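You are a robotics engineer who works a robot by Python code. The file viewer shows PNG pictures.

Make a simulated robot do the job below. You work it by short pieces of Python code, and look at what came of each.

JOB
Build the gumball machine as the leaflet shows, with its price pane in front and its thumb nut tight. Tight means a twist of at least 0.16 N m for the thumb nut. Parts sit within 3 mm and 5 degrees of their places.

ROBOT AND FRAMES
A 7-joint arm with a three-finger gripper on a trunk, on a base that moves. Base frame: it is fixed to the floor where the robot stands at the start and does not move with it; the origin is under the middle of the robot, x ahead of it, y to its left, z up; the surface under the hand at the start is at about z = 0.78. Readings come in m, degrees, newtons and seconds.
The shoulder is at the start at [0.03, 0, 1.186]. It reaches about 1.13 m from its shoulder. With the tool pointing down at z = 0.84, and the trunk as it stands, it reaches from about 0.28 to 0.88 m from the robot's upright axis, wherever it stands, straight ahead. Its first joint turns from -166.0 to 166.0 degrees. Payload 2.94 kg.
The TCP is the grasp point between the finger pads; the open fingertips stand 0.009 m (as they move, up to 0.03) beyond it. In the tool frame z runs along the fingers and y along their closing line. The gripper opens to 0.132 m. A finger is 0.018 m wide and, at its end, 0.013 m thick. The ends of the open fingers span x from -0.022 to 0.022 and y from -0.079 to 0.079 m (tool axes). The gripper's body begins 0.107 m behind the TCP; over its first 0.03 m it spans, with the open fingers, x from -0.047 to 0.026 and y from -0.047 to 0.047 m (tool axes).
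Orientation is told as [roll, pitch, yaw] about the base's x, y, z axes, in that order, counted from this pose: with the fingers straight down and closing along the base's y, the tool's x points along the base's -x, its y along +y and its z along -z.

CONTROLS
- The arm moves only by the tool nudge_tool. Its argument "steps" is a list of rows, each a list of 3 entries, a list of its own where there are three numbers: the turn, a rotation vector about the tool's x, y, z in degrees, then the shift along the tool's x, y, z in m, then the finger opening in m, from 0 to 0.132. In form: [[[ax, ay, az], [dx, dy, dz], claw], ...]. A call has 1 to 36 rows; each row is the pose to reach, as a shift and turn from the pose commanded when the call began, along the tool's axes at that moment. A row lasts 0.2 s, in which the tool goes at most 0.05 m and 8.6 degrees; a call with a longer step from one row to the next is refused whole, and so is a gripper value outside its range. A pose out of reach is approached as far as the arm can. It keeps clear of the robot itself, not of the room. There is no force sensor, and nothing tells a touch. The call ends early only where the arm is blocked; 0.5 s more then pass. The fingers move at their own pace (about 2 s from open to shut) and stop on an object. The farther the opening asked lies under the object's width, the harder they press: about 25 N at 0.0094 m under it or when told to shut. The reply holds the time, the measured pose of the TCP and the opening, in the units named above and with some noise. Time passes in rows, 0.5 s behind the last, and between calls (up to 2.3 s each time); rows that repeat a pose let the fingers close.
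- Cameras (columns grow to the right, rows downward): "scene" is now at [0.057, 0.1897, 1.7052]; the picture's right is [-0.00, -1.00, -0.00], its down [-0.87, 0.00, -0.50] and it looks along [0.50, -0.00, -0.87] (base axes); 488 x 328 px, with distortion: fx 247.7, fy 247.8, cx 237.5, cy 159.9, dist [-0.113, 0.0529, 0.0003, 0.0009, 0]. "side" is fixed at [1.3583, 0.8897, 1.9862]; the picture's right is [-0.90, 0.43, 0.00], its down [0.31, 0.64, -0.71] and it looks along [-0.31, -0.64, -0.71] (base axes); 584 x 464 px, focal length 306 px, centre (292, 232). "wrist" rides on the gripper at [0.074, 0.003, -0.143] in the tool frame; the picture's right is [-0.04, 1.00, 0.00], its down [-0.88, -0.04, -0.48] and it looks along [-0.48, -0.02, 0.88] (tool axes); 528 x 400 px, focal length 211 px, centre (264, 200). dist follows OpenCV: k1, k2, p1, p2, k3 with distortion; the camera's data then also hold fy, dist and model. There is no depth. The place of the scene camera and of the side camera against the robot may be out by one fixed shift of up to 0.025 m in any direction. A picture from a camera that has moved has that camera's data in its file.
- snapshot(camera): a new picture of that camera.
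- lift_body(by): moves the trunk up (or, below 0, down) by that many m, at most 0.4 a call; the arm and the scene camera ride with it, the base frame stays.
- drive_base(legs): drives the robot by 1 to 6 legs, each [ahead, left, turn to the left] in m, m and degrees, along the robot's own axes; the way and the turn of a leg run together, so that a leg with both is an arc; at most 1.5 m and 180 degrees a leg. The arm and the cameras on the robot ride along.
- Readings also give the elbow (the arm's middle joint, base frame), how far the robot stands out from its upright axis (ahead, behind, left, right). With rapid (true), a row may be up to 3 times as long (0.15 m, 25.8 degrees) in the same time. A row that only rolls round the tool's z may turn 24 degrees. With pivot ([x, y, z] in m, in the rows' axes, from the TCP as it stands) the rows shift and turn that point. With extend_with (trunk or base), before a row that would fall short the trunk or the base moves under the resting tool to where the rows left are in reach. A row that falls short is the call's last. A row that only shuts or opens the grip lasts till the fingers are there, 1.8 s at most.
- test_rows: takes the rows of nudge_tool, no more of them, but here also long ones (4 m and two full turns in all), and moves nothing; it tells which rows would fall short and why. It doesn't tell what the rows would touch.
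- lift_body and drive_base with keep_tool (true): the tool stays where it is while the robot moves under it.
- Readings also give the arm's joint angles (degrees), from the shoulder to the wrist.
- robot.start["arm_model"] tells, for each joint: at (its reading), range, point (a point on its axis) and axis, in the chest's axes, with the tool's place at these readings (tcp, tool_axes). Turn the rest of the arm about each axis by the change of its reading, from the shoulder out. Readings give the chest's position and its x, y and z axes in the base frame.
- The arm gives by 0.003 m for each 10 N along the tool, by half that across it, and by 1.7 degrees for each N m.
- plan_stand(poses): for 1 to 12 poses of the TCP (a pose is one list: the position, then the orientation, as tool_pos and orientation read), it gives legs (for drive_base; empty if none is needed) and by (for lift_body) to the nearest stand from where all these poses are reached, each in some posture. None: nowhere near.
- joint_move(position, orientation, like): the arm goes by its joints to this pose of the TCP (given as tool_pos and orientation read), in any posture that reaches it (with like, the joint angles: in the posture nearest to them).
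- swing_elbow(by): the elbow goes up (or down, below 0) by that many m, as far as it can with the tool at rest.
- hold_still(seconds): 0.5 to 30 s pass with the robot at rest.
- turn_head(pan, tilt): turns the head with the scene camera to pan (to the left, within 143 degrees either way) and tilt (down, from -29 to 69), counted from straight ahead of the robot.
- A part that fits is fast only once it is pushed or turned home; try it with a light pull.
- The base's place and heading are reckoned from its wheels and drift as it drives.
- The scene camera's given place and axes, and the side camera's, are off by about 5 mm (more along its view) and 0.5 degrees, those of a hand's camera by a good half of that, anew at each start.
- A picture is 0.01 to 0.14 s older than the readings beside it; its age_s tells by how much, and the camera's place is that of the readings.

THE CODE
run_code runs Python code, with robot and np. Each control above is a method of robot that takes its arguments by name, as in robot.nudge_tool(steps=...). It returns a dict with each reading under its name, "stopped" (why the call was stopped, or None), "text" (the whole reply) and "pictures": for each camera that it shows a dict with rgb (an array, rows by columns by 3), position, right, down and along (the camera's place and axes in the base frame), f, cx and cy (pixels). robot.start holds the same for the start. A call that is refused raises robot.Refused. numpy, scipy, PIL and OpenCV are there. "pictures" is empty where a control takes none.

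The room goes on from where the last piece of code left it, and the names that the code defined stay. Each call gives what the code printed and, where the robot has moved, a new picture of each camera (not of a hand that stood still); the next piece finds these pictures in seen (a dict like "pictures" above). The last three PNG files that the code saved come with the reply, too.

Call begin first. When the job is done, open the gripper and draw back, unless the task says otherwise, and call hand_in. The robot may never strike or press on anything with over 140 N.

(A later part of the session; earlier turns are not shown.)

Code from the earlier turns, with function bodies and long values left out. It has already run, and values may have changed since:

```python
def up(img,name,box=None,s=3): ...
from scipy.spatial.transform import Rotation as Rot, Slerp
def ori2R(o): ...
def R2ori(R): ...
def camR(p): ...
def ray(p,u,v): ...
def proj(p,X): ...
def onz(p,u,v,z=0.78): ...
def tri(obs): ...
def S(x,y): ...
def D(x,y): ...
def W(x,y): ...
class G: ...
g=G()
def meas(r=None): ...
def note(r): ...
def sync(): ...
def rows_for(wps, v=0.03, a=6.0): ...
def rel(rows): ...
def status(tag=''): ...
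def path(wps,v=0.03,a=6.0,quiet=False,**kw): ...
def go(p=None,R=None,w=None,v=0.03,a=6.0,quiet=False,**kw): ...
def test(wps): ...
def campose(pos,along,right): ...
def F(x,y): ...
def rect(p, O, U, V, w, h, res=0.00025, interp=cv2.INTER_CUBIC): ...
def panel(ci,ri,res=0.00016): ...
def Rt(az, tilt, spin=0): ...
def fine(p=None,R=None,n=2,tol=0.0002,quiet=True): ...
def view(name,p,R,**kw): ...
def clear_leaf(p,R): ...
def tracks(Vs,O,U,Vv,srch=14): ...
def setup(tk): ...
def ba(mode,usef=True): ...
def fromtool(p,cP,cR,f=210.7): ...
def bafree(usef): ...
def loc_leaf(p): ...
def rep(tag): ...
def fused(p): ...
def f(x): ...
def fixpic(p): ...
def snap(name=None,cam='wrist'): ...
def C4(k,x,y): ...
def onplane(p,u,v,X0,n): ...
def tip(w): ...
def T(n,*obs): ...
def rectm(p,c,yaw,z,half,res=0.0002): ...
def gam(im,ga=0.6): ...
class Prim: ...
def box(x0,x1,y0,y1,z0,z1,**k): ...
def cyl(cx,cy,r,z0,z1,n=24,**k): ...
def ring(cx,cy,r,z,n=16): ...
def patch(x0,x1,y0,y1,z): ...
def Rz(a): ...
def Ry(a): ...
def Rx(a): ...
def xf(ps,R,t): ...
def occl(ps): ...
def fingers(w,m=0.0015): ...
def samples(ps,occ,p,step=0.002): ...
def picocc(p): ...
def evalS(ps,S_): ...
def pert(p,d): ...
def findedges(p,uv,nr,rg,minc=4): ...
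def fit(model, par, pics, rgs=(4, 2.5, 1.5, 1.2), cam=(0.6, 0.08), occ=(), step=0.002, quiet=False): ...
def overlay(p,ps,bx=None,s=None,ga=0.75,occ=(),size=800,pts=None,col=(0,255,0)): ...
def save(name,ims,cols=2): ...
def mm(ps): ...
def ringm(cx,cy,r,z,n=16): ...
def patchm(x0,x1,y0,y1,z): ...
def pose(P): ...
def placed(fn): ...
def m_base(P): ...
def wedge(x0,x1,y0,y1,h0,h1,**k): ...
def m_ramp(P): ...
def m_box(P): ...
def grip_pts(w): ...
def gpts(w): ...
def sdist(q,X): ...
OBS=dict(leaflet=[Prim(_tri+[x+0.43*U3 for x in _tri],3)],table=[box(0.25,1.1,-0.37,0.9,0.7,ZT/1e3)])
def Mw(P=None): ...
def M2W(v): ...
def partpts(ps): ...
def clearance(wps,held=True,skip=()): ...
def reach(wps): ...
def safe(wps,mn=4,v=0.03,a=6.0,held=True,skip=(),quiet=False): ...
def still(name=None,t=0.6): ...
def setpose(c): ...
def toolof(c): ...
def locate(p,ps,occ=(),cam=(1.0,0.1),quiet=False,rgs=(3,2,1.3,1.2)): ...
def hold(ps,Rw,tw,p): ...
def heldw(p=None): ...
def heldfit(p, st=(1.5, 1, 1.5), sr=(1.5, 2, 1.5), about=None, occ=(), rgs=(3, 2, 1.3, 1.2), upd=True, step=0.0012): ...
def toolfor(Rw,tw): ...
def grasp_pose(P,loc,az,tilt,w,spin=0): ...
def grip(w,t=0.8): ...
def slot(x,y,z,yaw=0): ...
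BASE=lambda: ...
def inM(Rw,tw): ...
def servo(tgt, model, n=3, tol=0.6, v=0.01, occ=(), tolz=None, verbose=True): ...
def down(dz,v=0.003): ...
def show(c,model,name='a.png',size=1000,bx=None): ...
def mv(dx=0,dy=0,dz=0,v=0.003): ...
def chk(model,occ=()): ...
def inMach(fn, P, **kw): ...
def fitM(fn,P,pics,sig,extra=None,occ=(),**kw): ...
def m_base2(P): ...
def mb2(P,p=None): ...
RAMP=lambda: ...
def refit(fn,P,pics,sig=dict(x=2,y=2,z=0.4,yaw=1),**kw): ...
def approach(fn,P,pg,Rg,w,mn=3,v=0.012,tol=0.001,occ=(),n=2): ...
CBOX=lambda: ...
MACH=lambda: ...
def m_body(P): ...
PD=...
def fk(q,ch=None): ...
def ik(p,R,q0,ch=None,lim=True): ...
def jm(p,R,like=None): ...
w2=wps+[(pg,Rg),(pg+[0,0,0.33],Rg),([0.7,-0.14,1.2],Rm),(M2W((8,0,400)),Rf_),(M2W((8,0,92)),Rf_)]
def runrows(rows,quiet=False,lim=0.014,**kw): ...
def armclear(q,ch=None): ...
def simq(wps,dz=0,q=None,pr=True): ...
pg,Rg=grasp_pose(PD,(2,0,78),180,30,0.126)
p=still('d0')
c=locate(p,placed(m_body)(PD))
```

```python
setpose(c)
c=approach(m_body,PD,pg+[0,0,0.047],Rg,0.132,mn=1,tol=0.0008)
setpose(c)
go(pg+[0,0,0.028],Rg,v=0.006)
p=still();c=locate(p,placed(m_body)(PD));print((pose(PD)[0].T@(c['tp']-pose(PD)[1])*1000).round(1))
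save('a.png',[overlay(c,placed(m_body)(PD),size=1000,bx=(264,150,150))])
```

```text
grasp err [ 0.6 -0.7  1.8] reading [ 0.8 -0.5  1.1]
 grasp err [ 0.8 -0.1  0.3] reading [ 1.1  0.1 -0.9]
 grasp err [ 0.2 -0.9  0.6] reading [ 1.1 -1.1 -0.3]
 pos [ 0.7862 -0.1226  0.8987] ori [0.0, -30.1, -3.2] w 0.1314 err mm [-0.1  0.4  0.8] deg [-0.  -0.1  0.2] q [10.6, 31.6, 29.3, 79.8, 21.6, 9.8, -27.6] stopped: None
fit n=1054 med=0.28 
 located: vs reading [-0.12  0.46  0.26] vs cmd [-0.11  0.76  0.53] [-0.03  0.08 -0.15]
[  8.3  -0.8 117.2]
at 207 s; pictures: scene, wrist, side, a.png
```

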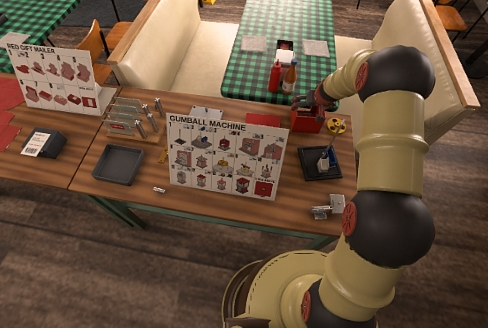

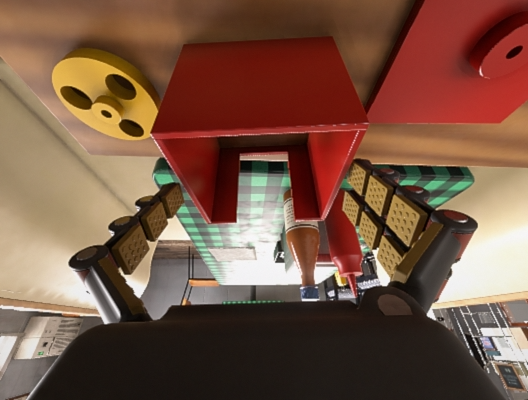

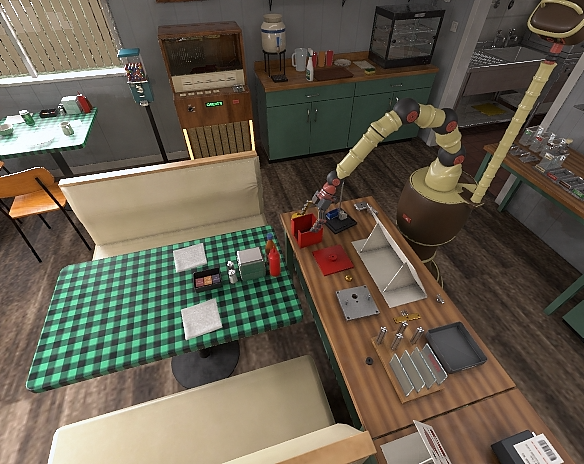

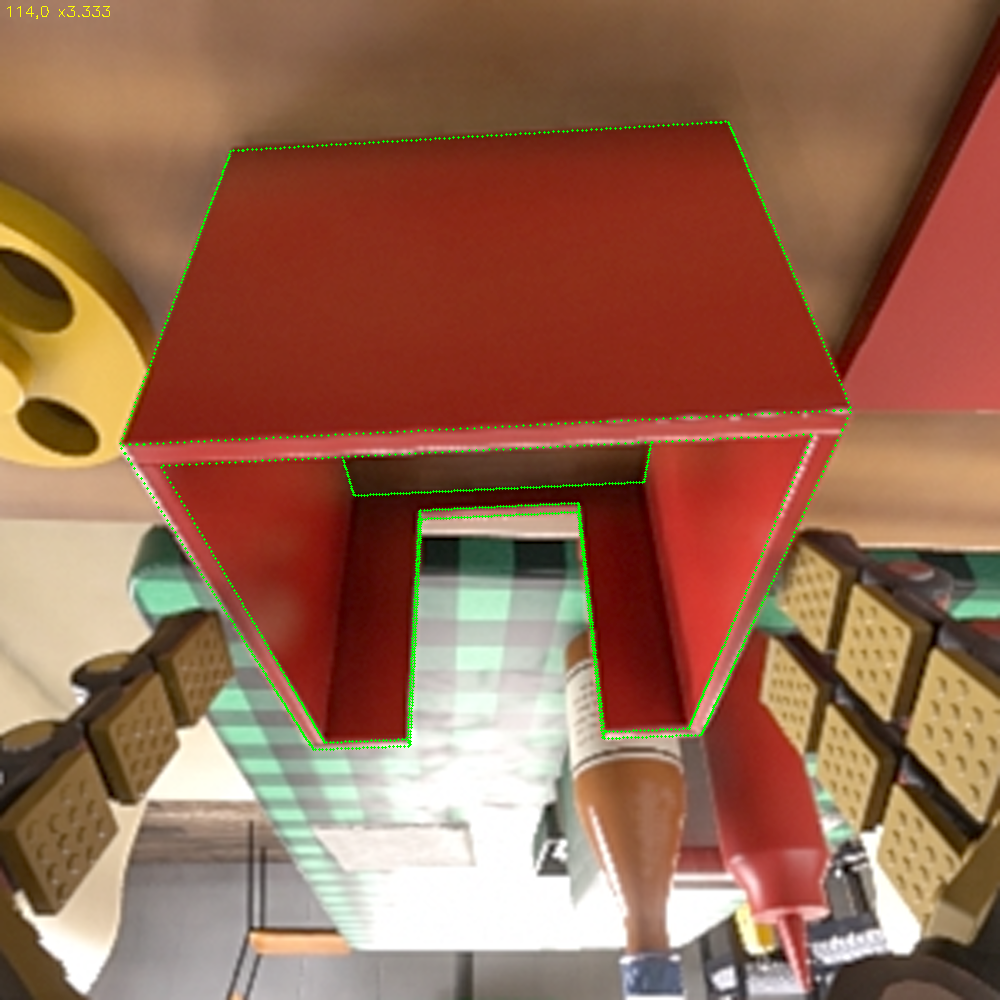

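```python
setpose(c)
go(pg,Rg,v=0.006)
p=still();c=locate(p,placed(m_body)(PD));print((pose(PD)[0].T@(c['tp']-pose(PD)[1])*1000).round(1))
grip(0.114)
p=snap('d1');hold(mm(m_body(PD)),*pose(PD),dict(c,width=p['width']))
im1=heldfit(p,step=0.002)
del OBS['body']
go(g.pc+[0,0,0.025],v=0.006)
p=still('d2');im2=heldfit(p,step=0.002)
print(Rot.from_matrix(heldw(p)[0]).as_euler('xyz',degrees=True),heldw(p)[1])
save('a.png',[im1,im2])
```

```text
pos [ 0.7877 -0.1251  0.8695] ori [0.0, -30.0, -3.4] w 0.1314 err mm [ 1.4 -2.1 -0.4] deg [-0.  0.  0.] q [10.7, 33.0, 32.5, 76.7, 25.9, 8.4, -31.9] stopped: None
fit n=905 med=0.24 
 located: vs reading [ 0.03 -0.09  0.69] vs cmd [ 1.4  -1.35 -0.13] [-0.05  0.06 -0.12]
[ 6.7  1.3 88.5]
width 0.1259
fit n=925 med=0.24 x=0.06(0.04) y=-1.62(0.04) z=0.58(0.06) a=-0.09(0.06) b=-0.18(0.04) c=-0.07(0.04)
 pos [ 0.7867 -0.1238  0.8938] ori [-0.1, -30.0, -3.3] w 0.1259 err mm [ 0.4 -0.8 -1.1] deg [-0.1  0.   0.1] q [10.6, 31.7, 29.6, 79.5, 21.7, 9.7, -27.7] stopped: None
fit n=919 med=0.24 x=0.04(0.04) y=-0.02(0.04) z=0.12(0.06) a=-0.00(0.06) b=0.11(0.04) c=0.02(0.04)
[ -0.0364   0.0849 176.82  ] [ 0.7934 -0.1245  0.8046]
at 212 s; pictures: scene, wrist, side, a.png
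```

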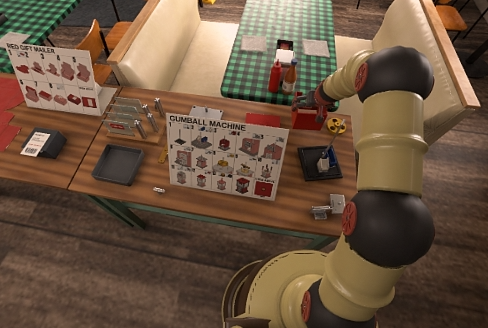

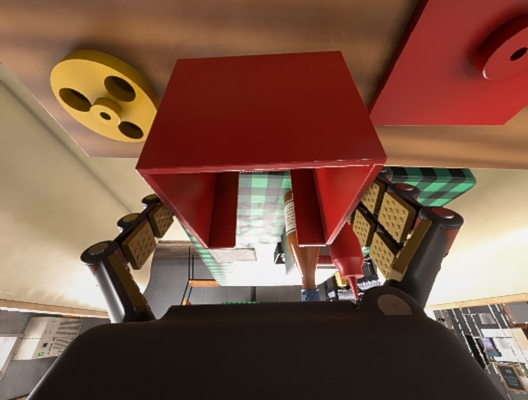

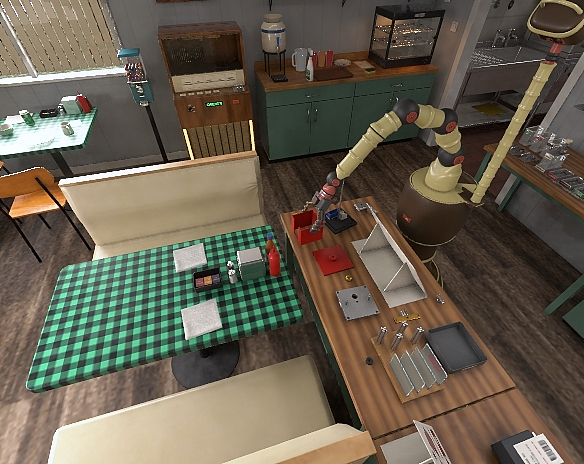

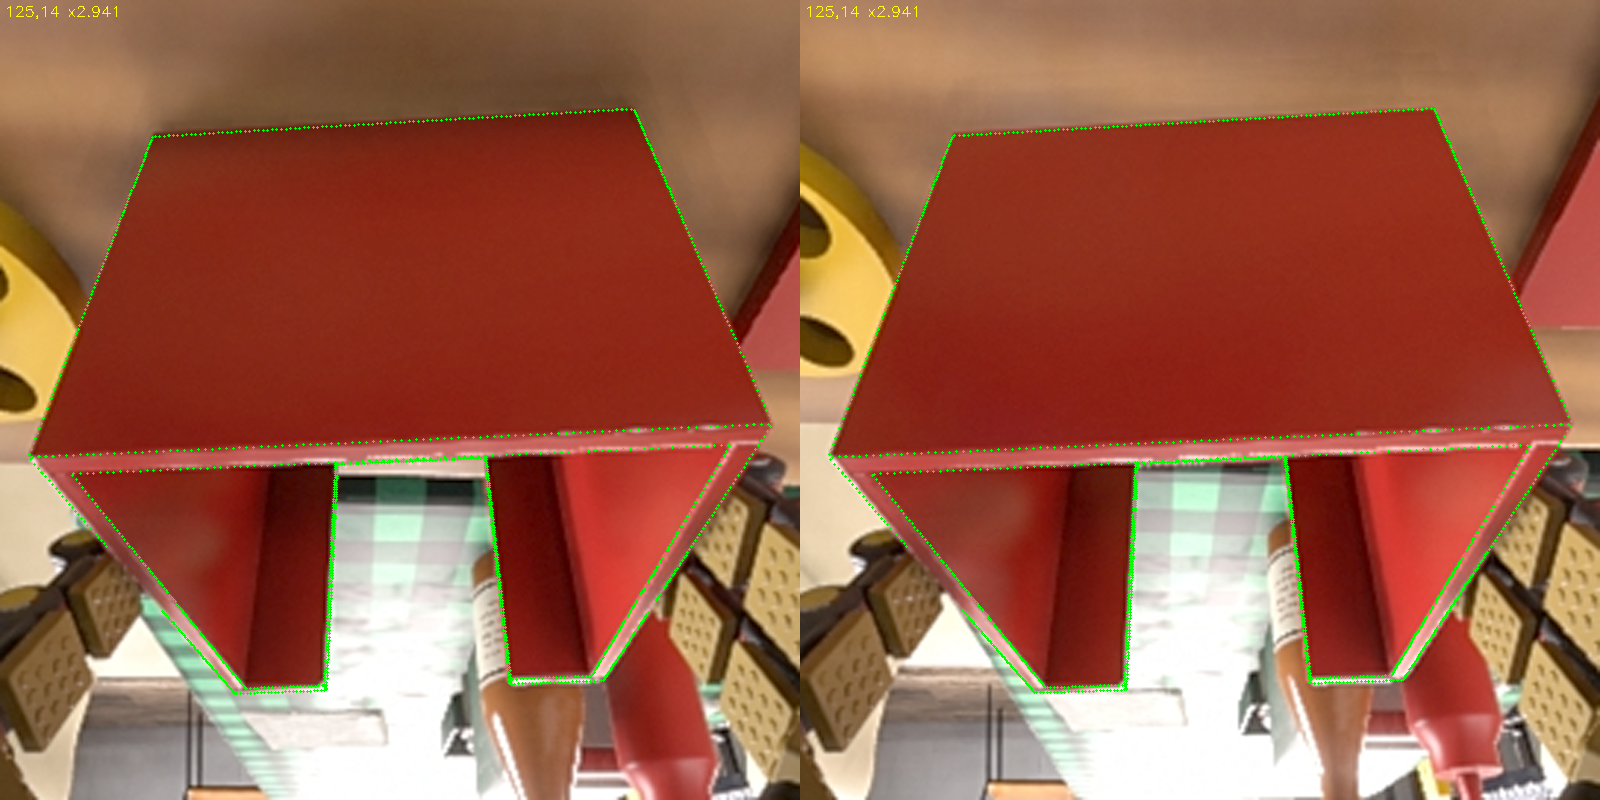

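```python
def pw(x,y,z,yaw): return toolfor(Rz(yaw),np.array([x,y,z]))
sync()
wps=[pw(0.793,-0.124,1.11,176.6),pw(0.73,-0.14,1.115,120),pw(0.65,-0.15,1.115,60),slot(0,0,315,0)]
simq(wps)
safe(wps,v=0.03,a=5)
p=still('d3');im=heldfit(p,step=0.002);c=locate(p,MACH());print(inM(*heldw(c)))
save('a.png',[im,show(c,MACH,None,800)])
```

```text
[ 10.  12.  30.  67.   5.  42. -10.] [139. 111.  -0.]
[  2.   9.  35.  63. -29.  60.  71.] [372. 141.  -0.]
[  2.  19.  33.  49. -26.  93. 120.] [399. 142.  -0.]
[ 12.  20.  35.  47.  -9. 107. 162.] [370. 140.  -0.]
clear {} every row is in reach
 pos [ 0.5768 -0.161   1.1987] ori [-0.4, -29.7, -173.9] w 0.1259 err mm [-1.3 -2.3  0.2] deg [ 0.3 -0.2  0.6] q [12.5, 27.2, 13.1, 65.3, -8.8, 102.5, 161.9] stopped: None
fit n=912 med=0.27 x=0.49(0.03) y=0.02(0.04) z=-0.35(0.06) a=-0.04(0.06) b=0.21(0.04) c=0.17(0.04)
fit n=652 med=0.28 
 located: vs reading [ 0.22 -0.49 -1.03] vs cmd [-0.37 -2.84 -0.7 ] [ 0.15 -0.16  0.6 ]
(array([  0.55,  -2.83, 314.32]), array([ 0.02, -0.38,  0.48]))
at 224 s; pictures: scene, wrist, side, a.png
```

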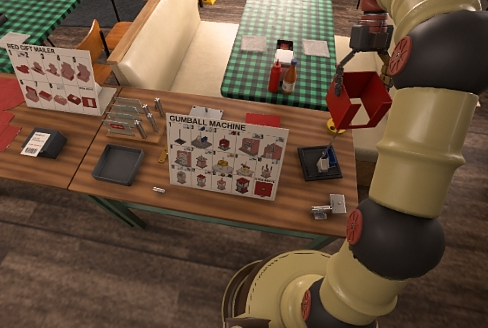

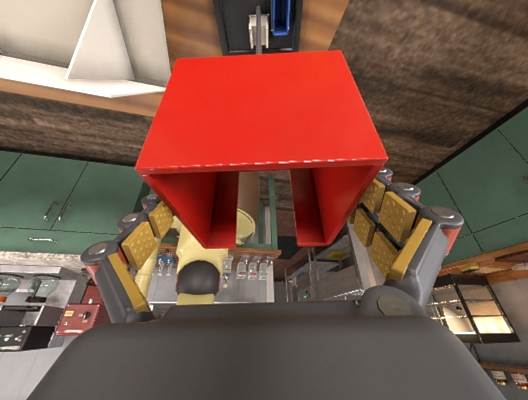

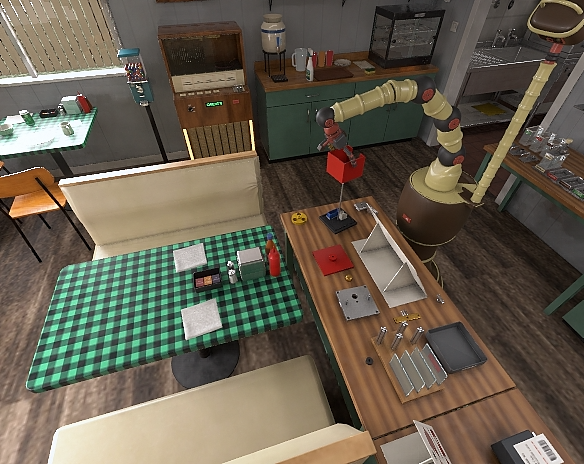

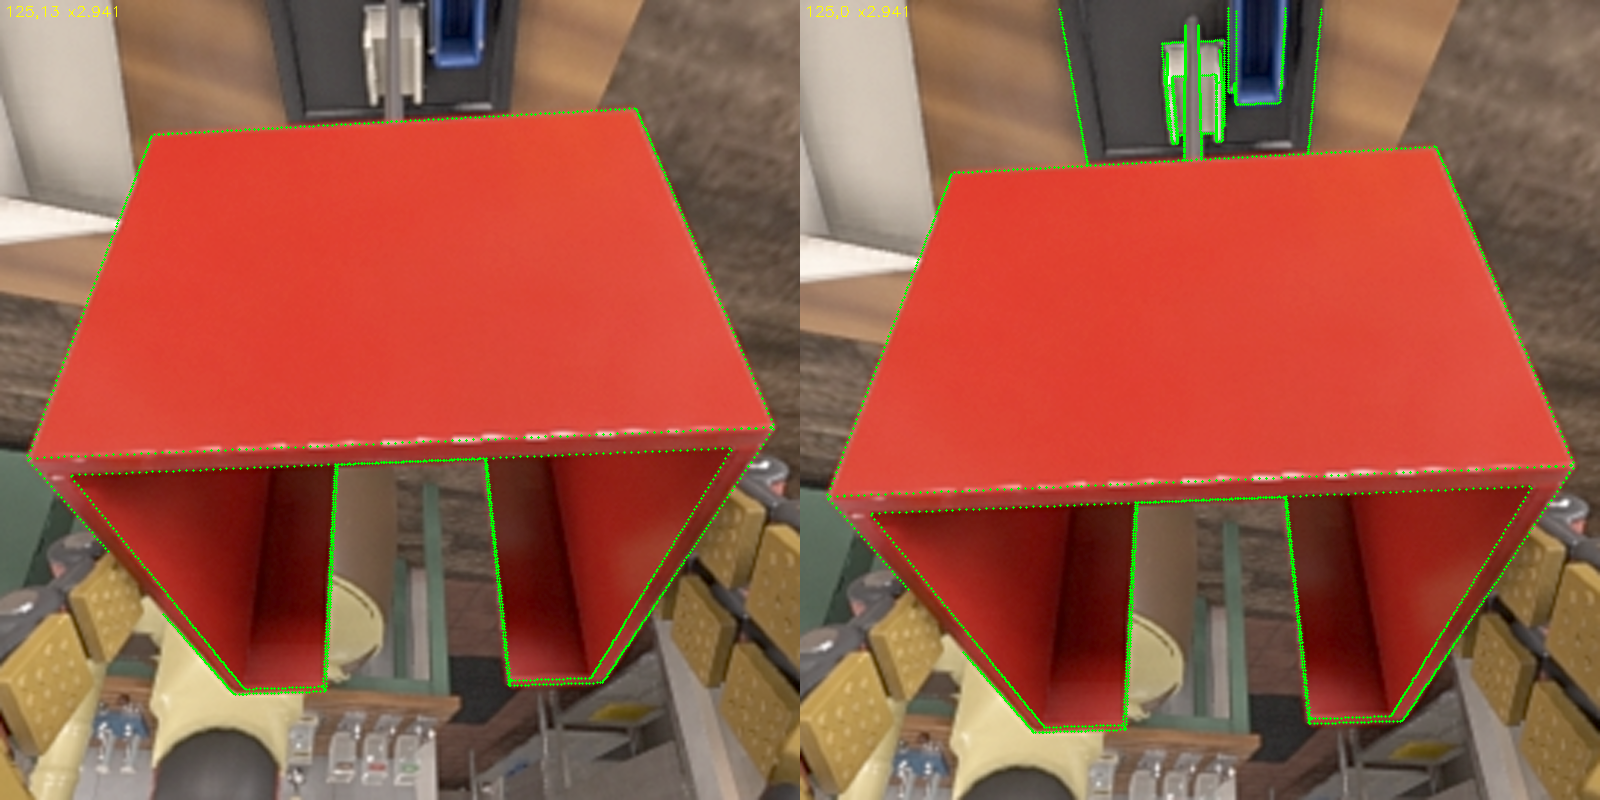

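```python
setpose(c)
print(clearance([slot(2,-1.5,300),slot(2,-1.5,68)]))
safe([slot(2,-1.5,300),slot(2,-1.5,170)],v=0.02,skip=('rod',));c=chk(MACH);setpose(c)
safe([slot(2,-1.5,68)],v=0.015,skip=('rod',));c=chk(MACH)
print(armclear(g.last['joint angles']))
show(c,MACH,bx=(264,150,150))
```

```text
{'rod': np.float64(16.1)}
clear {} every row is in reach
 pos [ 0.5777 -0.1586  1.0541] ori [-0.4, -30.1, -174.9] w 0.1259 err mm [-2.   1.4  0.7] deg [ 0.1  0.  -0.5] q [12.4, 31.2, 20.1, 69.8, -8.3, 87.8, 165.0] stopped: None
part [  2.37  -0.71 169.85] [ 0.09 -0.01 -0.48] | cmd [  2.   -1.5 170. ] [-0.  0.  0.] | reading [  0.62   0.5  170.97] w 0.1259
clear {} every row is in reach
 pos [ 0.5768 -0.1603  0.9548] ori [-0.3, -30.4, -174.2] w 0.1259 err mm [-2.9 -0.3  3.4] deg [0.  0.3 0.3] q [12.4, 36.2, 24.0, 69.8, -8.7, 79.0, 165.9] stopped: None
part [-0.56 -1.8  69.73] [0.17 0.16 0.16] | cmd [ 2.  -1.5 68. ] [ 0.  0. -0.] | reading [-1.02 -1.57 71.51] w 0.1259
(176, 129)
at 229 s; pictures: scene, wrist, side, a.png
```

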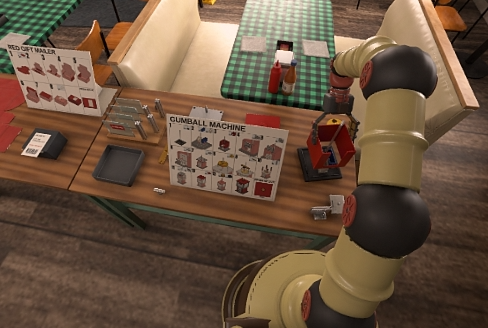

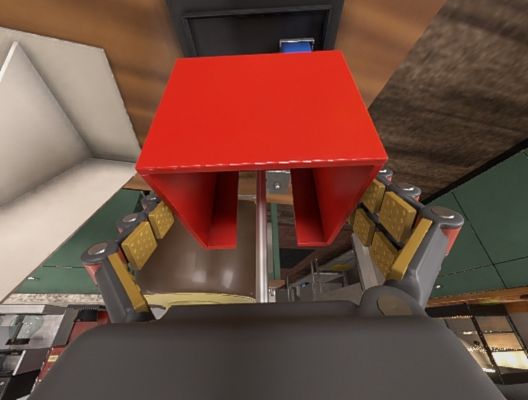

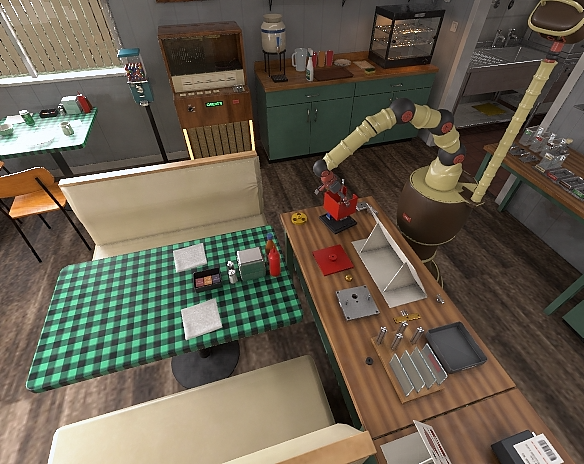

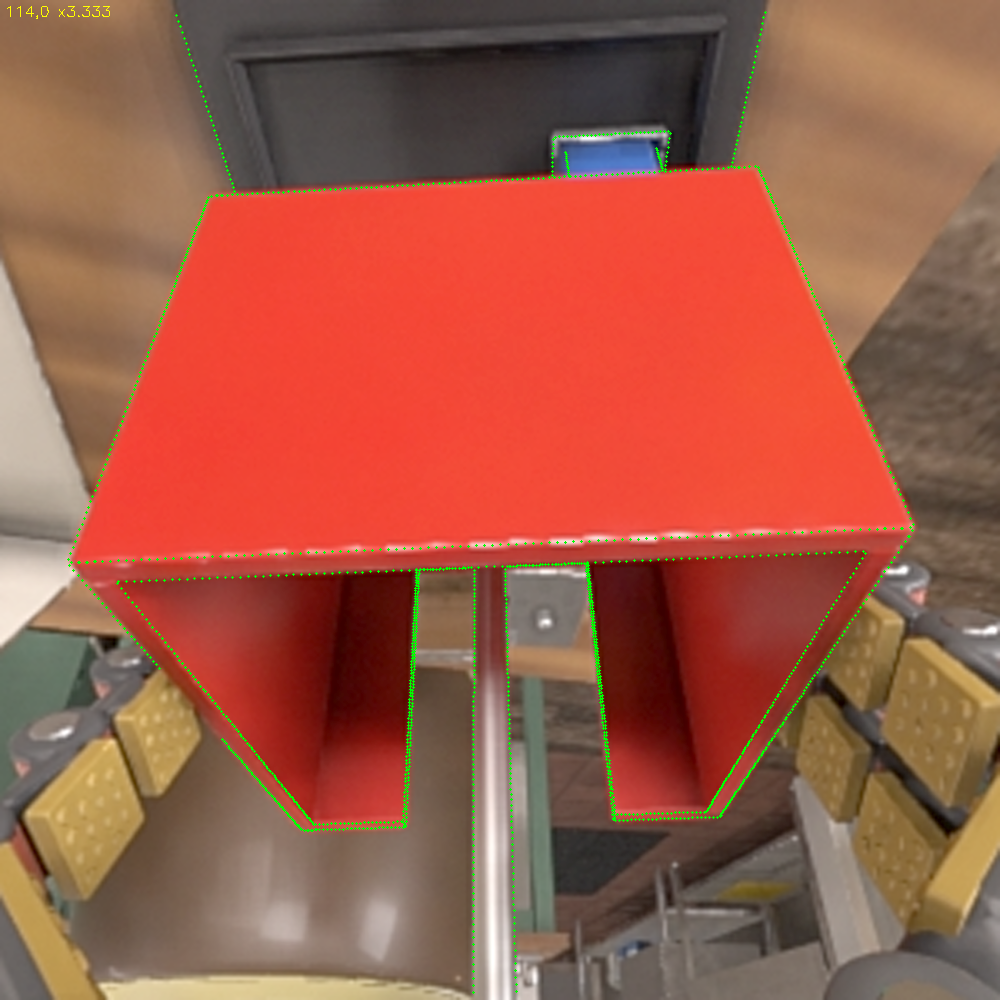

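```python
setpose(c)
go(*slot(0.5,-1.2,20),v=0.008,quiet=True)
c=servo((0,0,11,0),BASE,tol=0.5)
save('a.png',[show(c,BASE,None,800,bx=(190,50,50)),show(c,BASE,None,800,bx=(330,50,50))])
```

```text
at [ 0.04 -2.15 19.51] [-0.28 -0.03  0.04] | vs reading [-0.2 -0.3 -1.6]
 at [ 1.01  0.24 10.24] [ 0.21 -0.07  0.02] | vs reading [-0.5 -0.2 -1.8]
 at [-0.4  -0.22 10.6 ] [-0.22  0.11  0.04] | vs reading [-0.4 -1.2 -1.3]
at 234 s; pictures: scene, wrist, side, a.png
```

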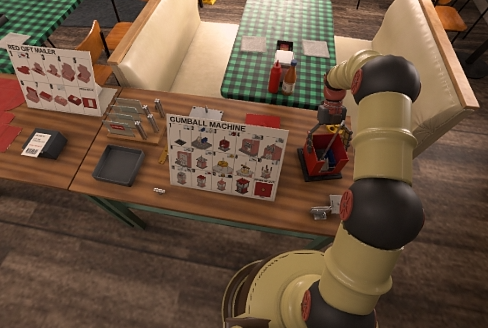

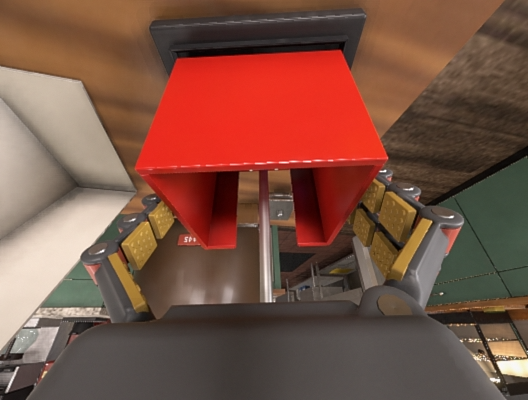

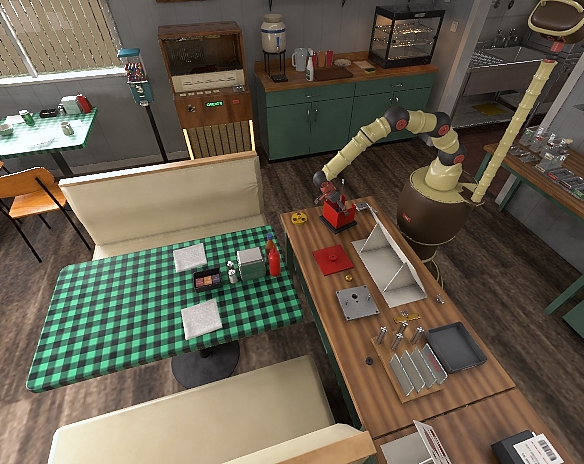

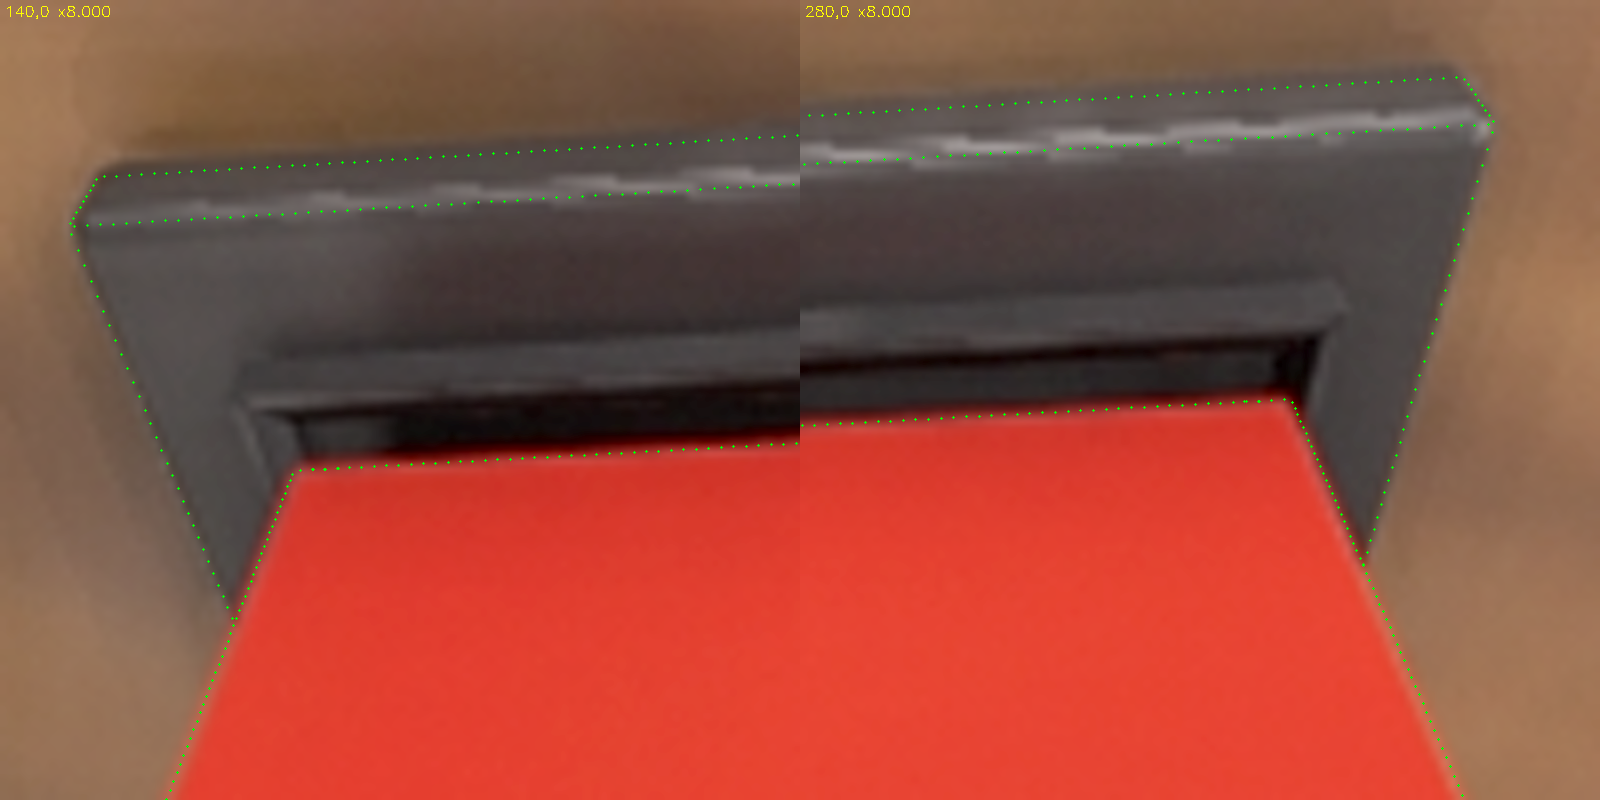

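```python
mv(0.8,0.1,-5);c=chk(BASE)
mv(0,0,-3);c=chk(BASE)
mv(0,0,-3);c=chk(BASE)
heldfit(snap(),upd=False,step=0.002)
save('a.png',[show(c,BASE,None,800,bx=(190,50,50)),show(c,BASE,None,800,bx=(330,50,50))])
```

```text
part [-0.34 -0.02  5.06] [-0.23  0.17  0.04] | cmd [0.8 0.1 6. ] [-0.  0. -0.] | reading [-0.29  0.48  5.97] w 0.1259
part [-0.34 -0.16  1.88] [-0.09  0.31  0.02] | cmd [0.8 0.1 3. ] [-0.  0. -0.] | reading [0.41 0.79 3.  ] w 0.1259
part [ 0.73 -0.16  1.22] [-0.11 -0.04  0.  ] | cmd [0.8 0.1 0. ] [-0.  0. -0.] | reading [1.05 0.96 2.65] w 0.1259
fit n=898 med=0.26 x=-0.17(0.04) y=-0.00(0.04) z=-0.25(0.06) a=0.15(0.06) b=-0.23(0.04) c=0.12(0.05)
at 238 s; pictures: scene, wrist, side, a.png
```

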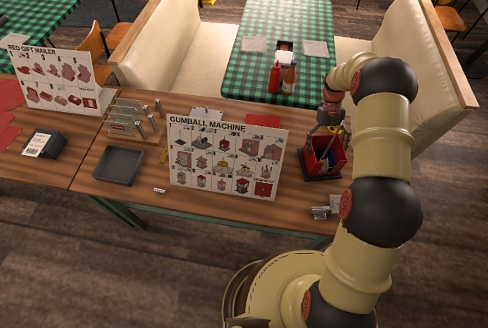

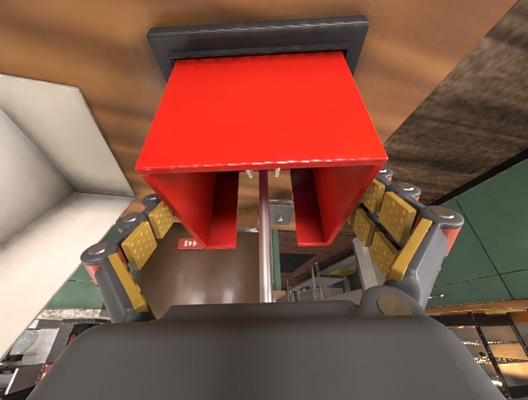

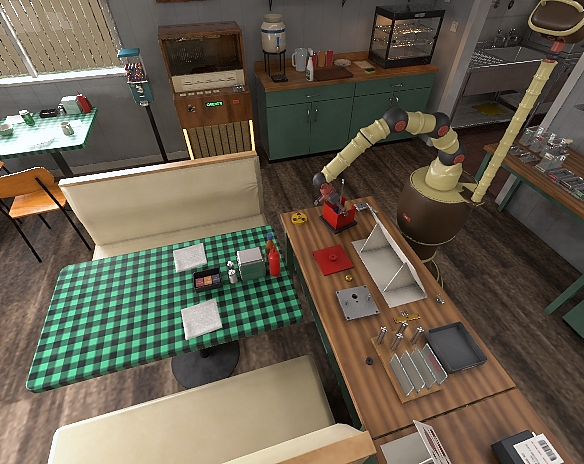

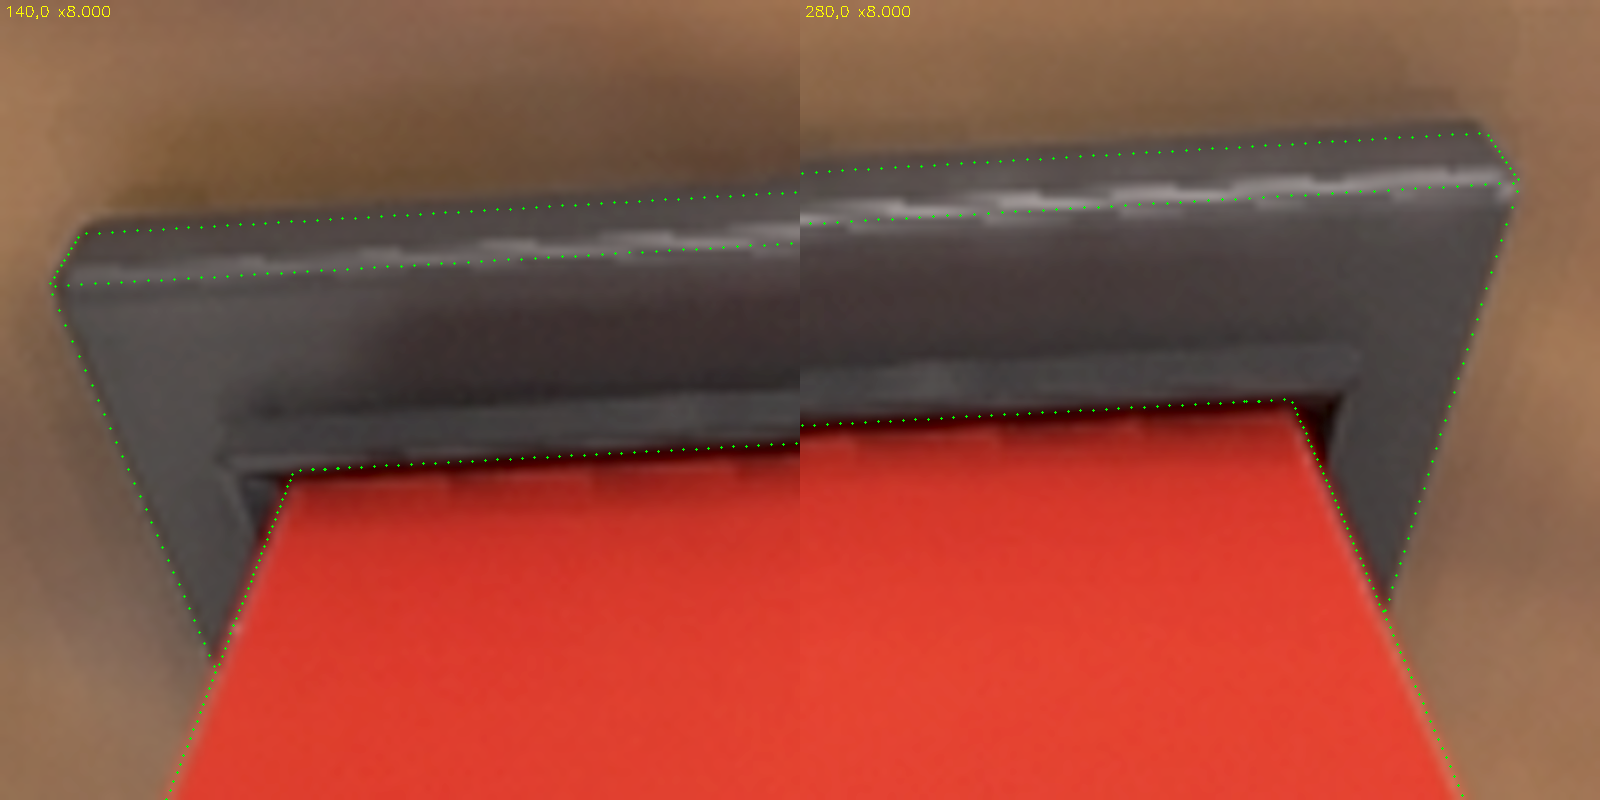

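```python
mv(0,0,-2.5);c=chk(BASE)
mv(0,0,3.5)
grip(0.132,0.6);g.held=None
go(g.pc+[0,0,0.05],v=0.008)
p1=still('d4')
MD=dict(PD,x=0,y=0,z=1.5,yaw=0,rx=0,ry=0)
BODY=lambda: inMach(m_body,MD)(MD)
OBS['body']=BODY()
safe([(g.pc+[0.03,0,0.2],None),([0.62,-0.2,1.2],Rt(-100,15)),([0.5,-0.2,1.2],Rt(-10,5)),([0.44,-0.17,1.0],Rt(5,0))],v=0.035)
p2=still('d5')
MD,cs_,ps=fitM(m_body,MD,[p1,p2],dict(x=1,y=1,z=1,yaw=1,rx=1,ry=1),MACH,cam=(1,0.1))
save('a.png',[overlay(c,ps,size=900) for c in cs_])
```

```text
part [-0.11 -0.34  1.31] [-0.13  0.02  0.15] | cmd [ 0.8  0.1 -2.5] [-0.  0. -0.] | reading [0.59 0.54 2.95] w 0.1259
width 0.132
 pos [ 0.5799 -0.1577  0.9357] ori [0.0, -30.2, -174.9] w 0.132 err mm [1.6 0.8 1.3] deg [-0.2  0.1 -0.3] q [12.1, 37.9, 24.5, 68.9, -8.6, 77.6, 166.8] stopped: None
clear {'rod': np.float64(16.6), 'body': np.float64(19.5)} every row is in reach
 pos [ 0.4414 -0.1681  0.9981] ori [-0.1, 0.1, 4.9] w 0.132 err mm [ 1.4  1.9 -1.9] deg [-0.1  0.1 -0.1] q [22.5, -2.0, 33.5, 109.0, -0.2, 39.2, -27.2] stopped: None
fit n=3387 med=0.27 x=0.95(0.11) y=-1.10(0.10) z=2.98(0.19) yaw=0.17(0.07) rx=-0.07(0.07) ry=0.15(0.08)
at 254 s; pictures: scene, wrist, side, a.png
```

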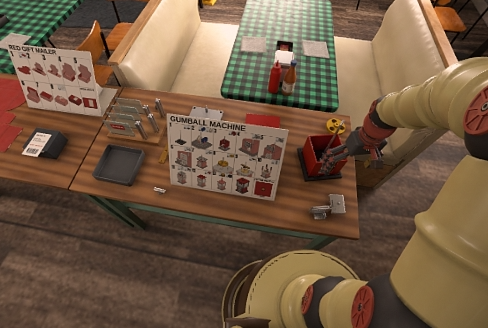

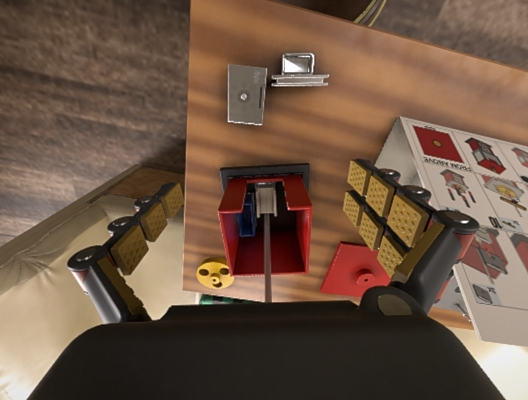

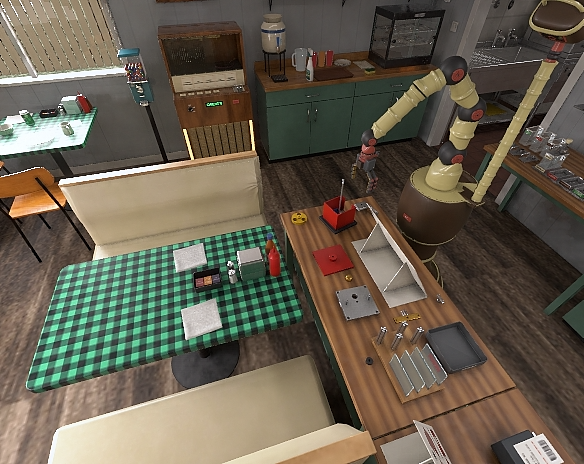

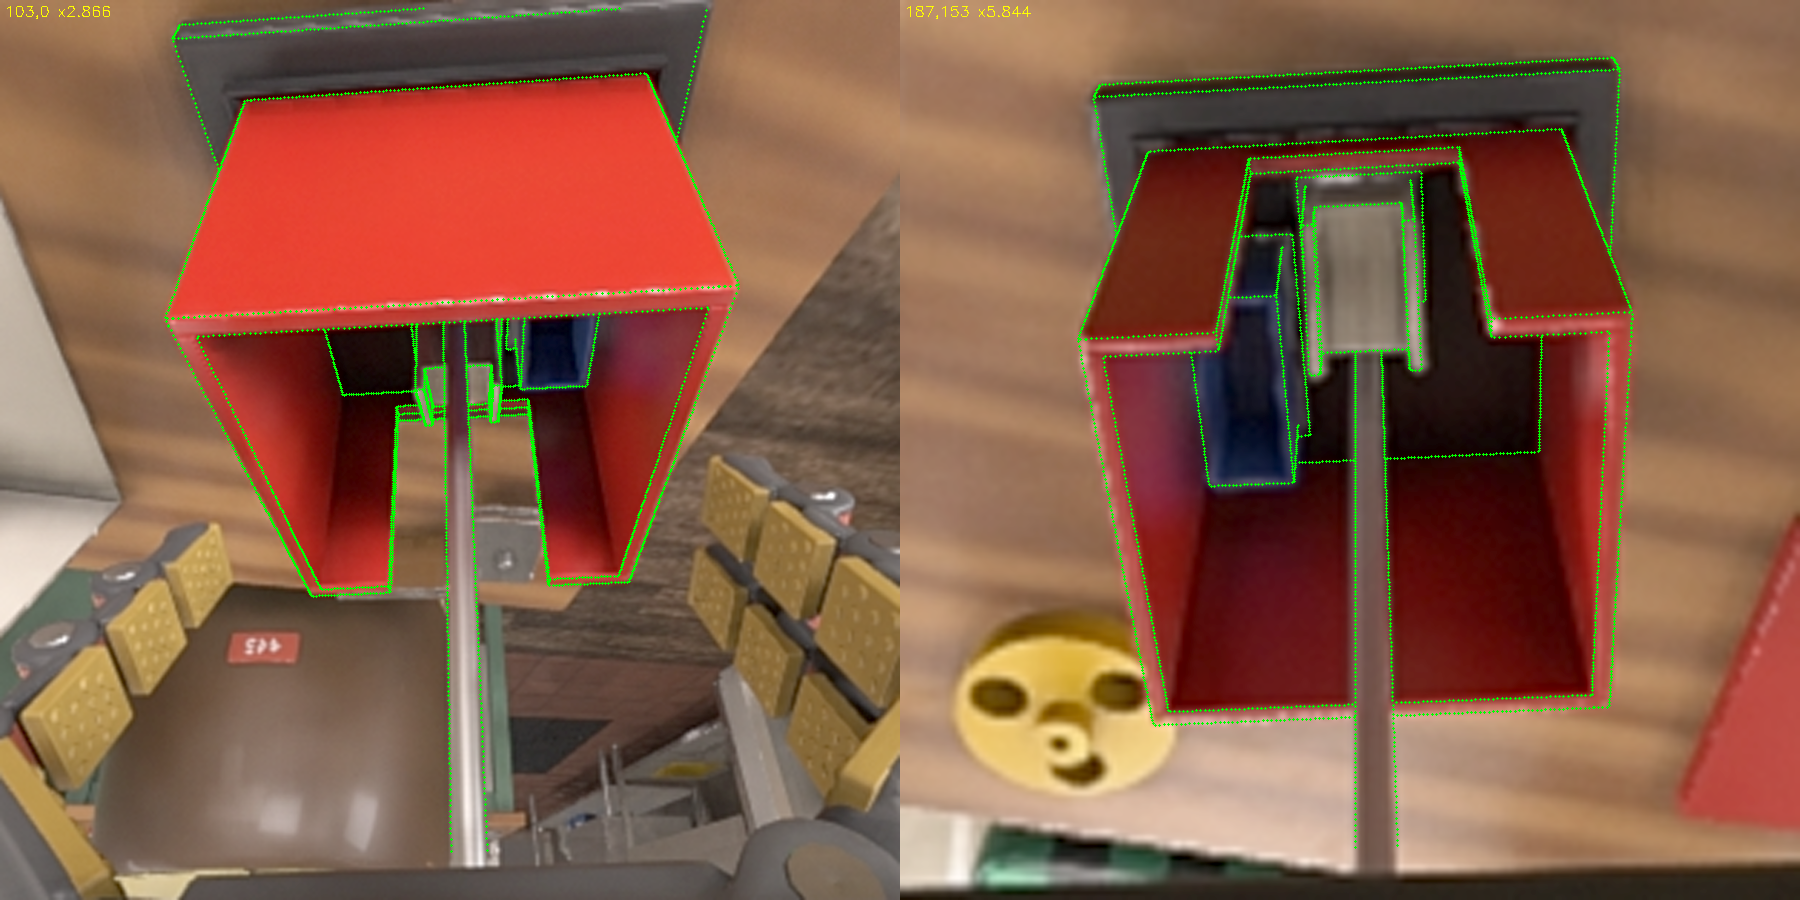

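```python
MD.update(rx=0,ry=0);OBS['body']=BODY()
MACH=lambda: BASE()+RAMP()+CBOX()+BODY()
OBS['plates']=[box(0.32,0.38,-0.165,-0.085,0.78,0.83),box(0.34,0.425,-0.23,-0.165,0.78,0.82)]
sync()
def vw(name,wps,**kw):
    safe(wps,quiet=True,**kw);p=still(name);print(name,p['q']);return p
vw('m0',[([0.40,-0.17,0.88],Rt(5,0))])
vw('m1',[([0.39,-0.23,0.87],Rt(60,20),0.09)])
vw('m2',[([0.385,-0.24,0.87],Rt(90,48),0.09)])
for n,k in zip('abc',('m0','m1','m2')): up(g.pics[k]['rgb'],n+'.png',(114,30,414,255),5)
```

```text
m0 [25.1, 4.1, 42.3, 110.5, -0.1, 23.0, -30.3]
m1 [44.8, 1.4, 56.9, 94.8, 33.7, 36.9, -134.1]
m2 [51.1, 24.5, 51.1, 74.1, 29.1, 73.3, -160.8]
at 262 s; pictures: scene, wrist, side, a.png, b.png, c.png
```

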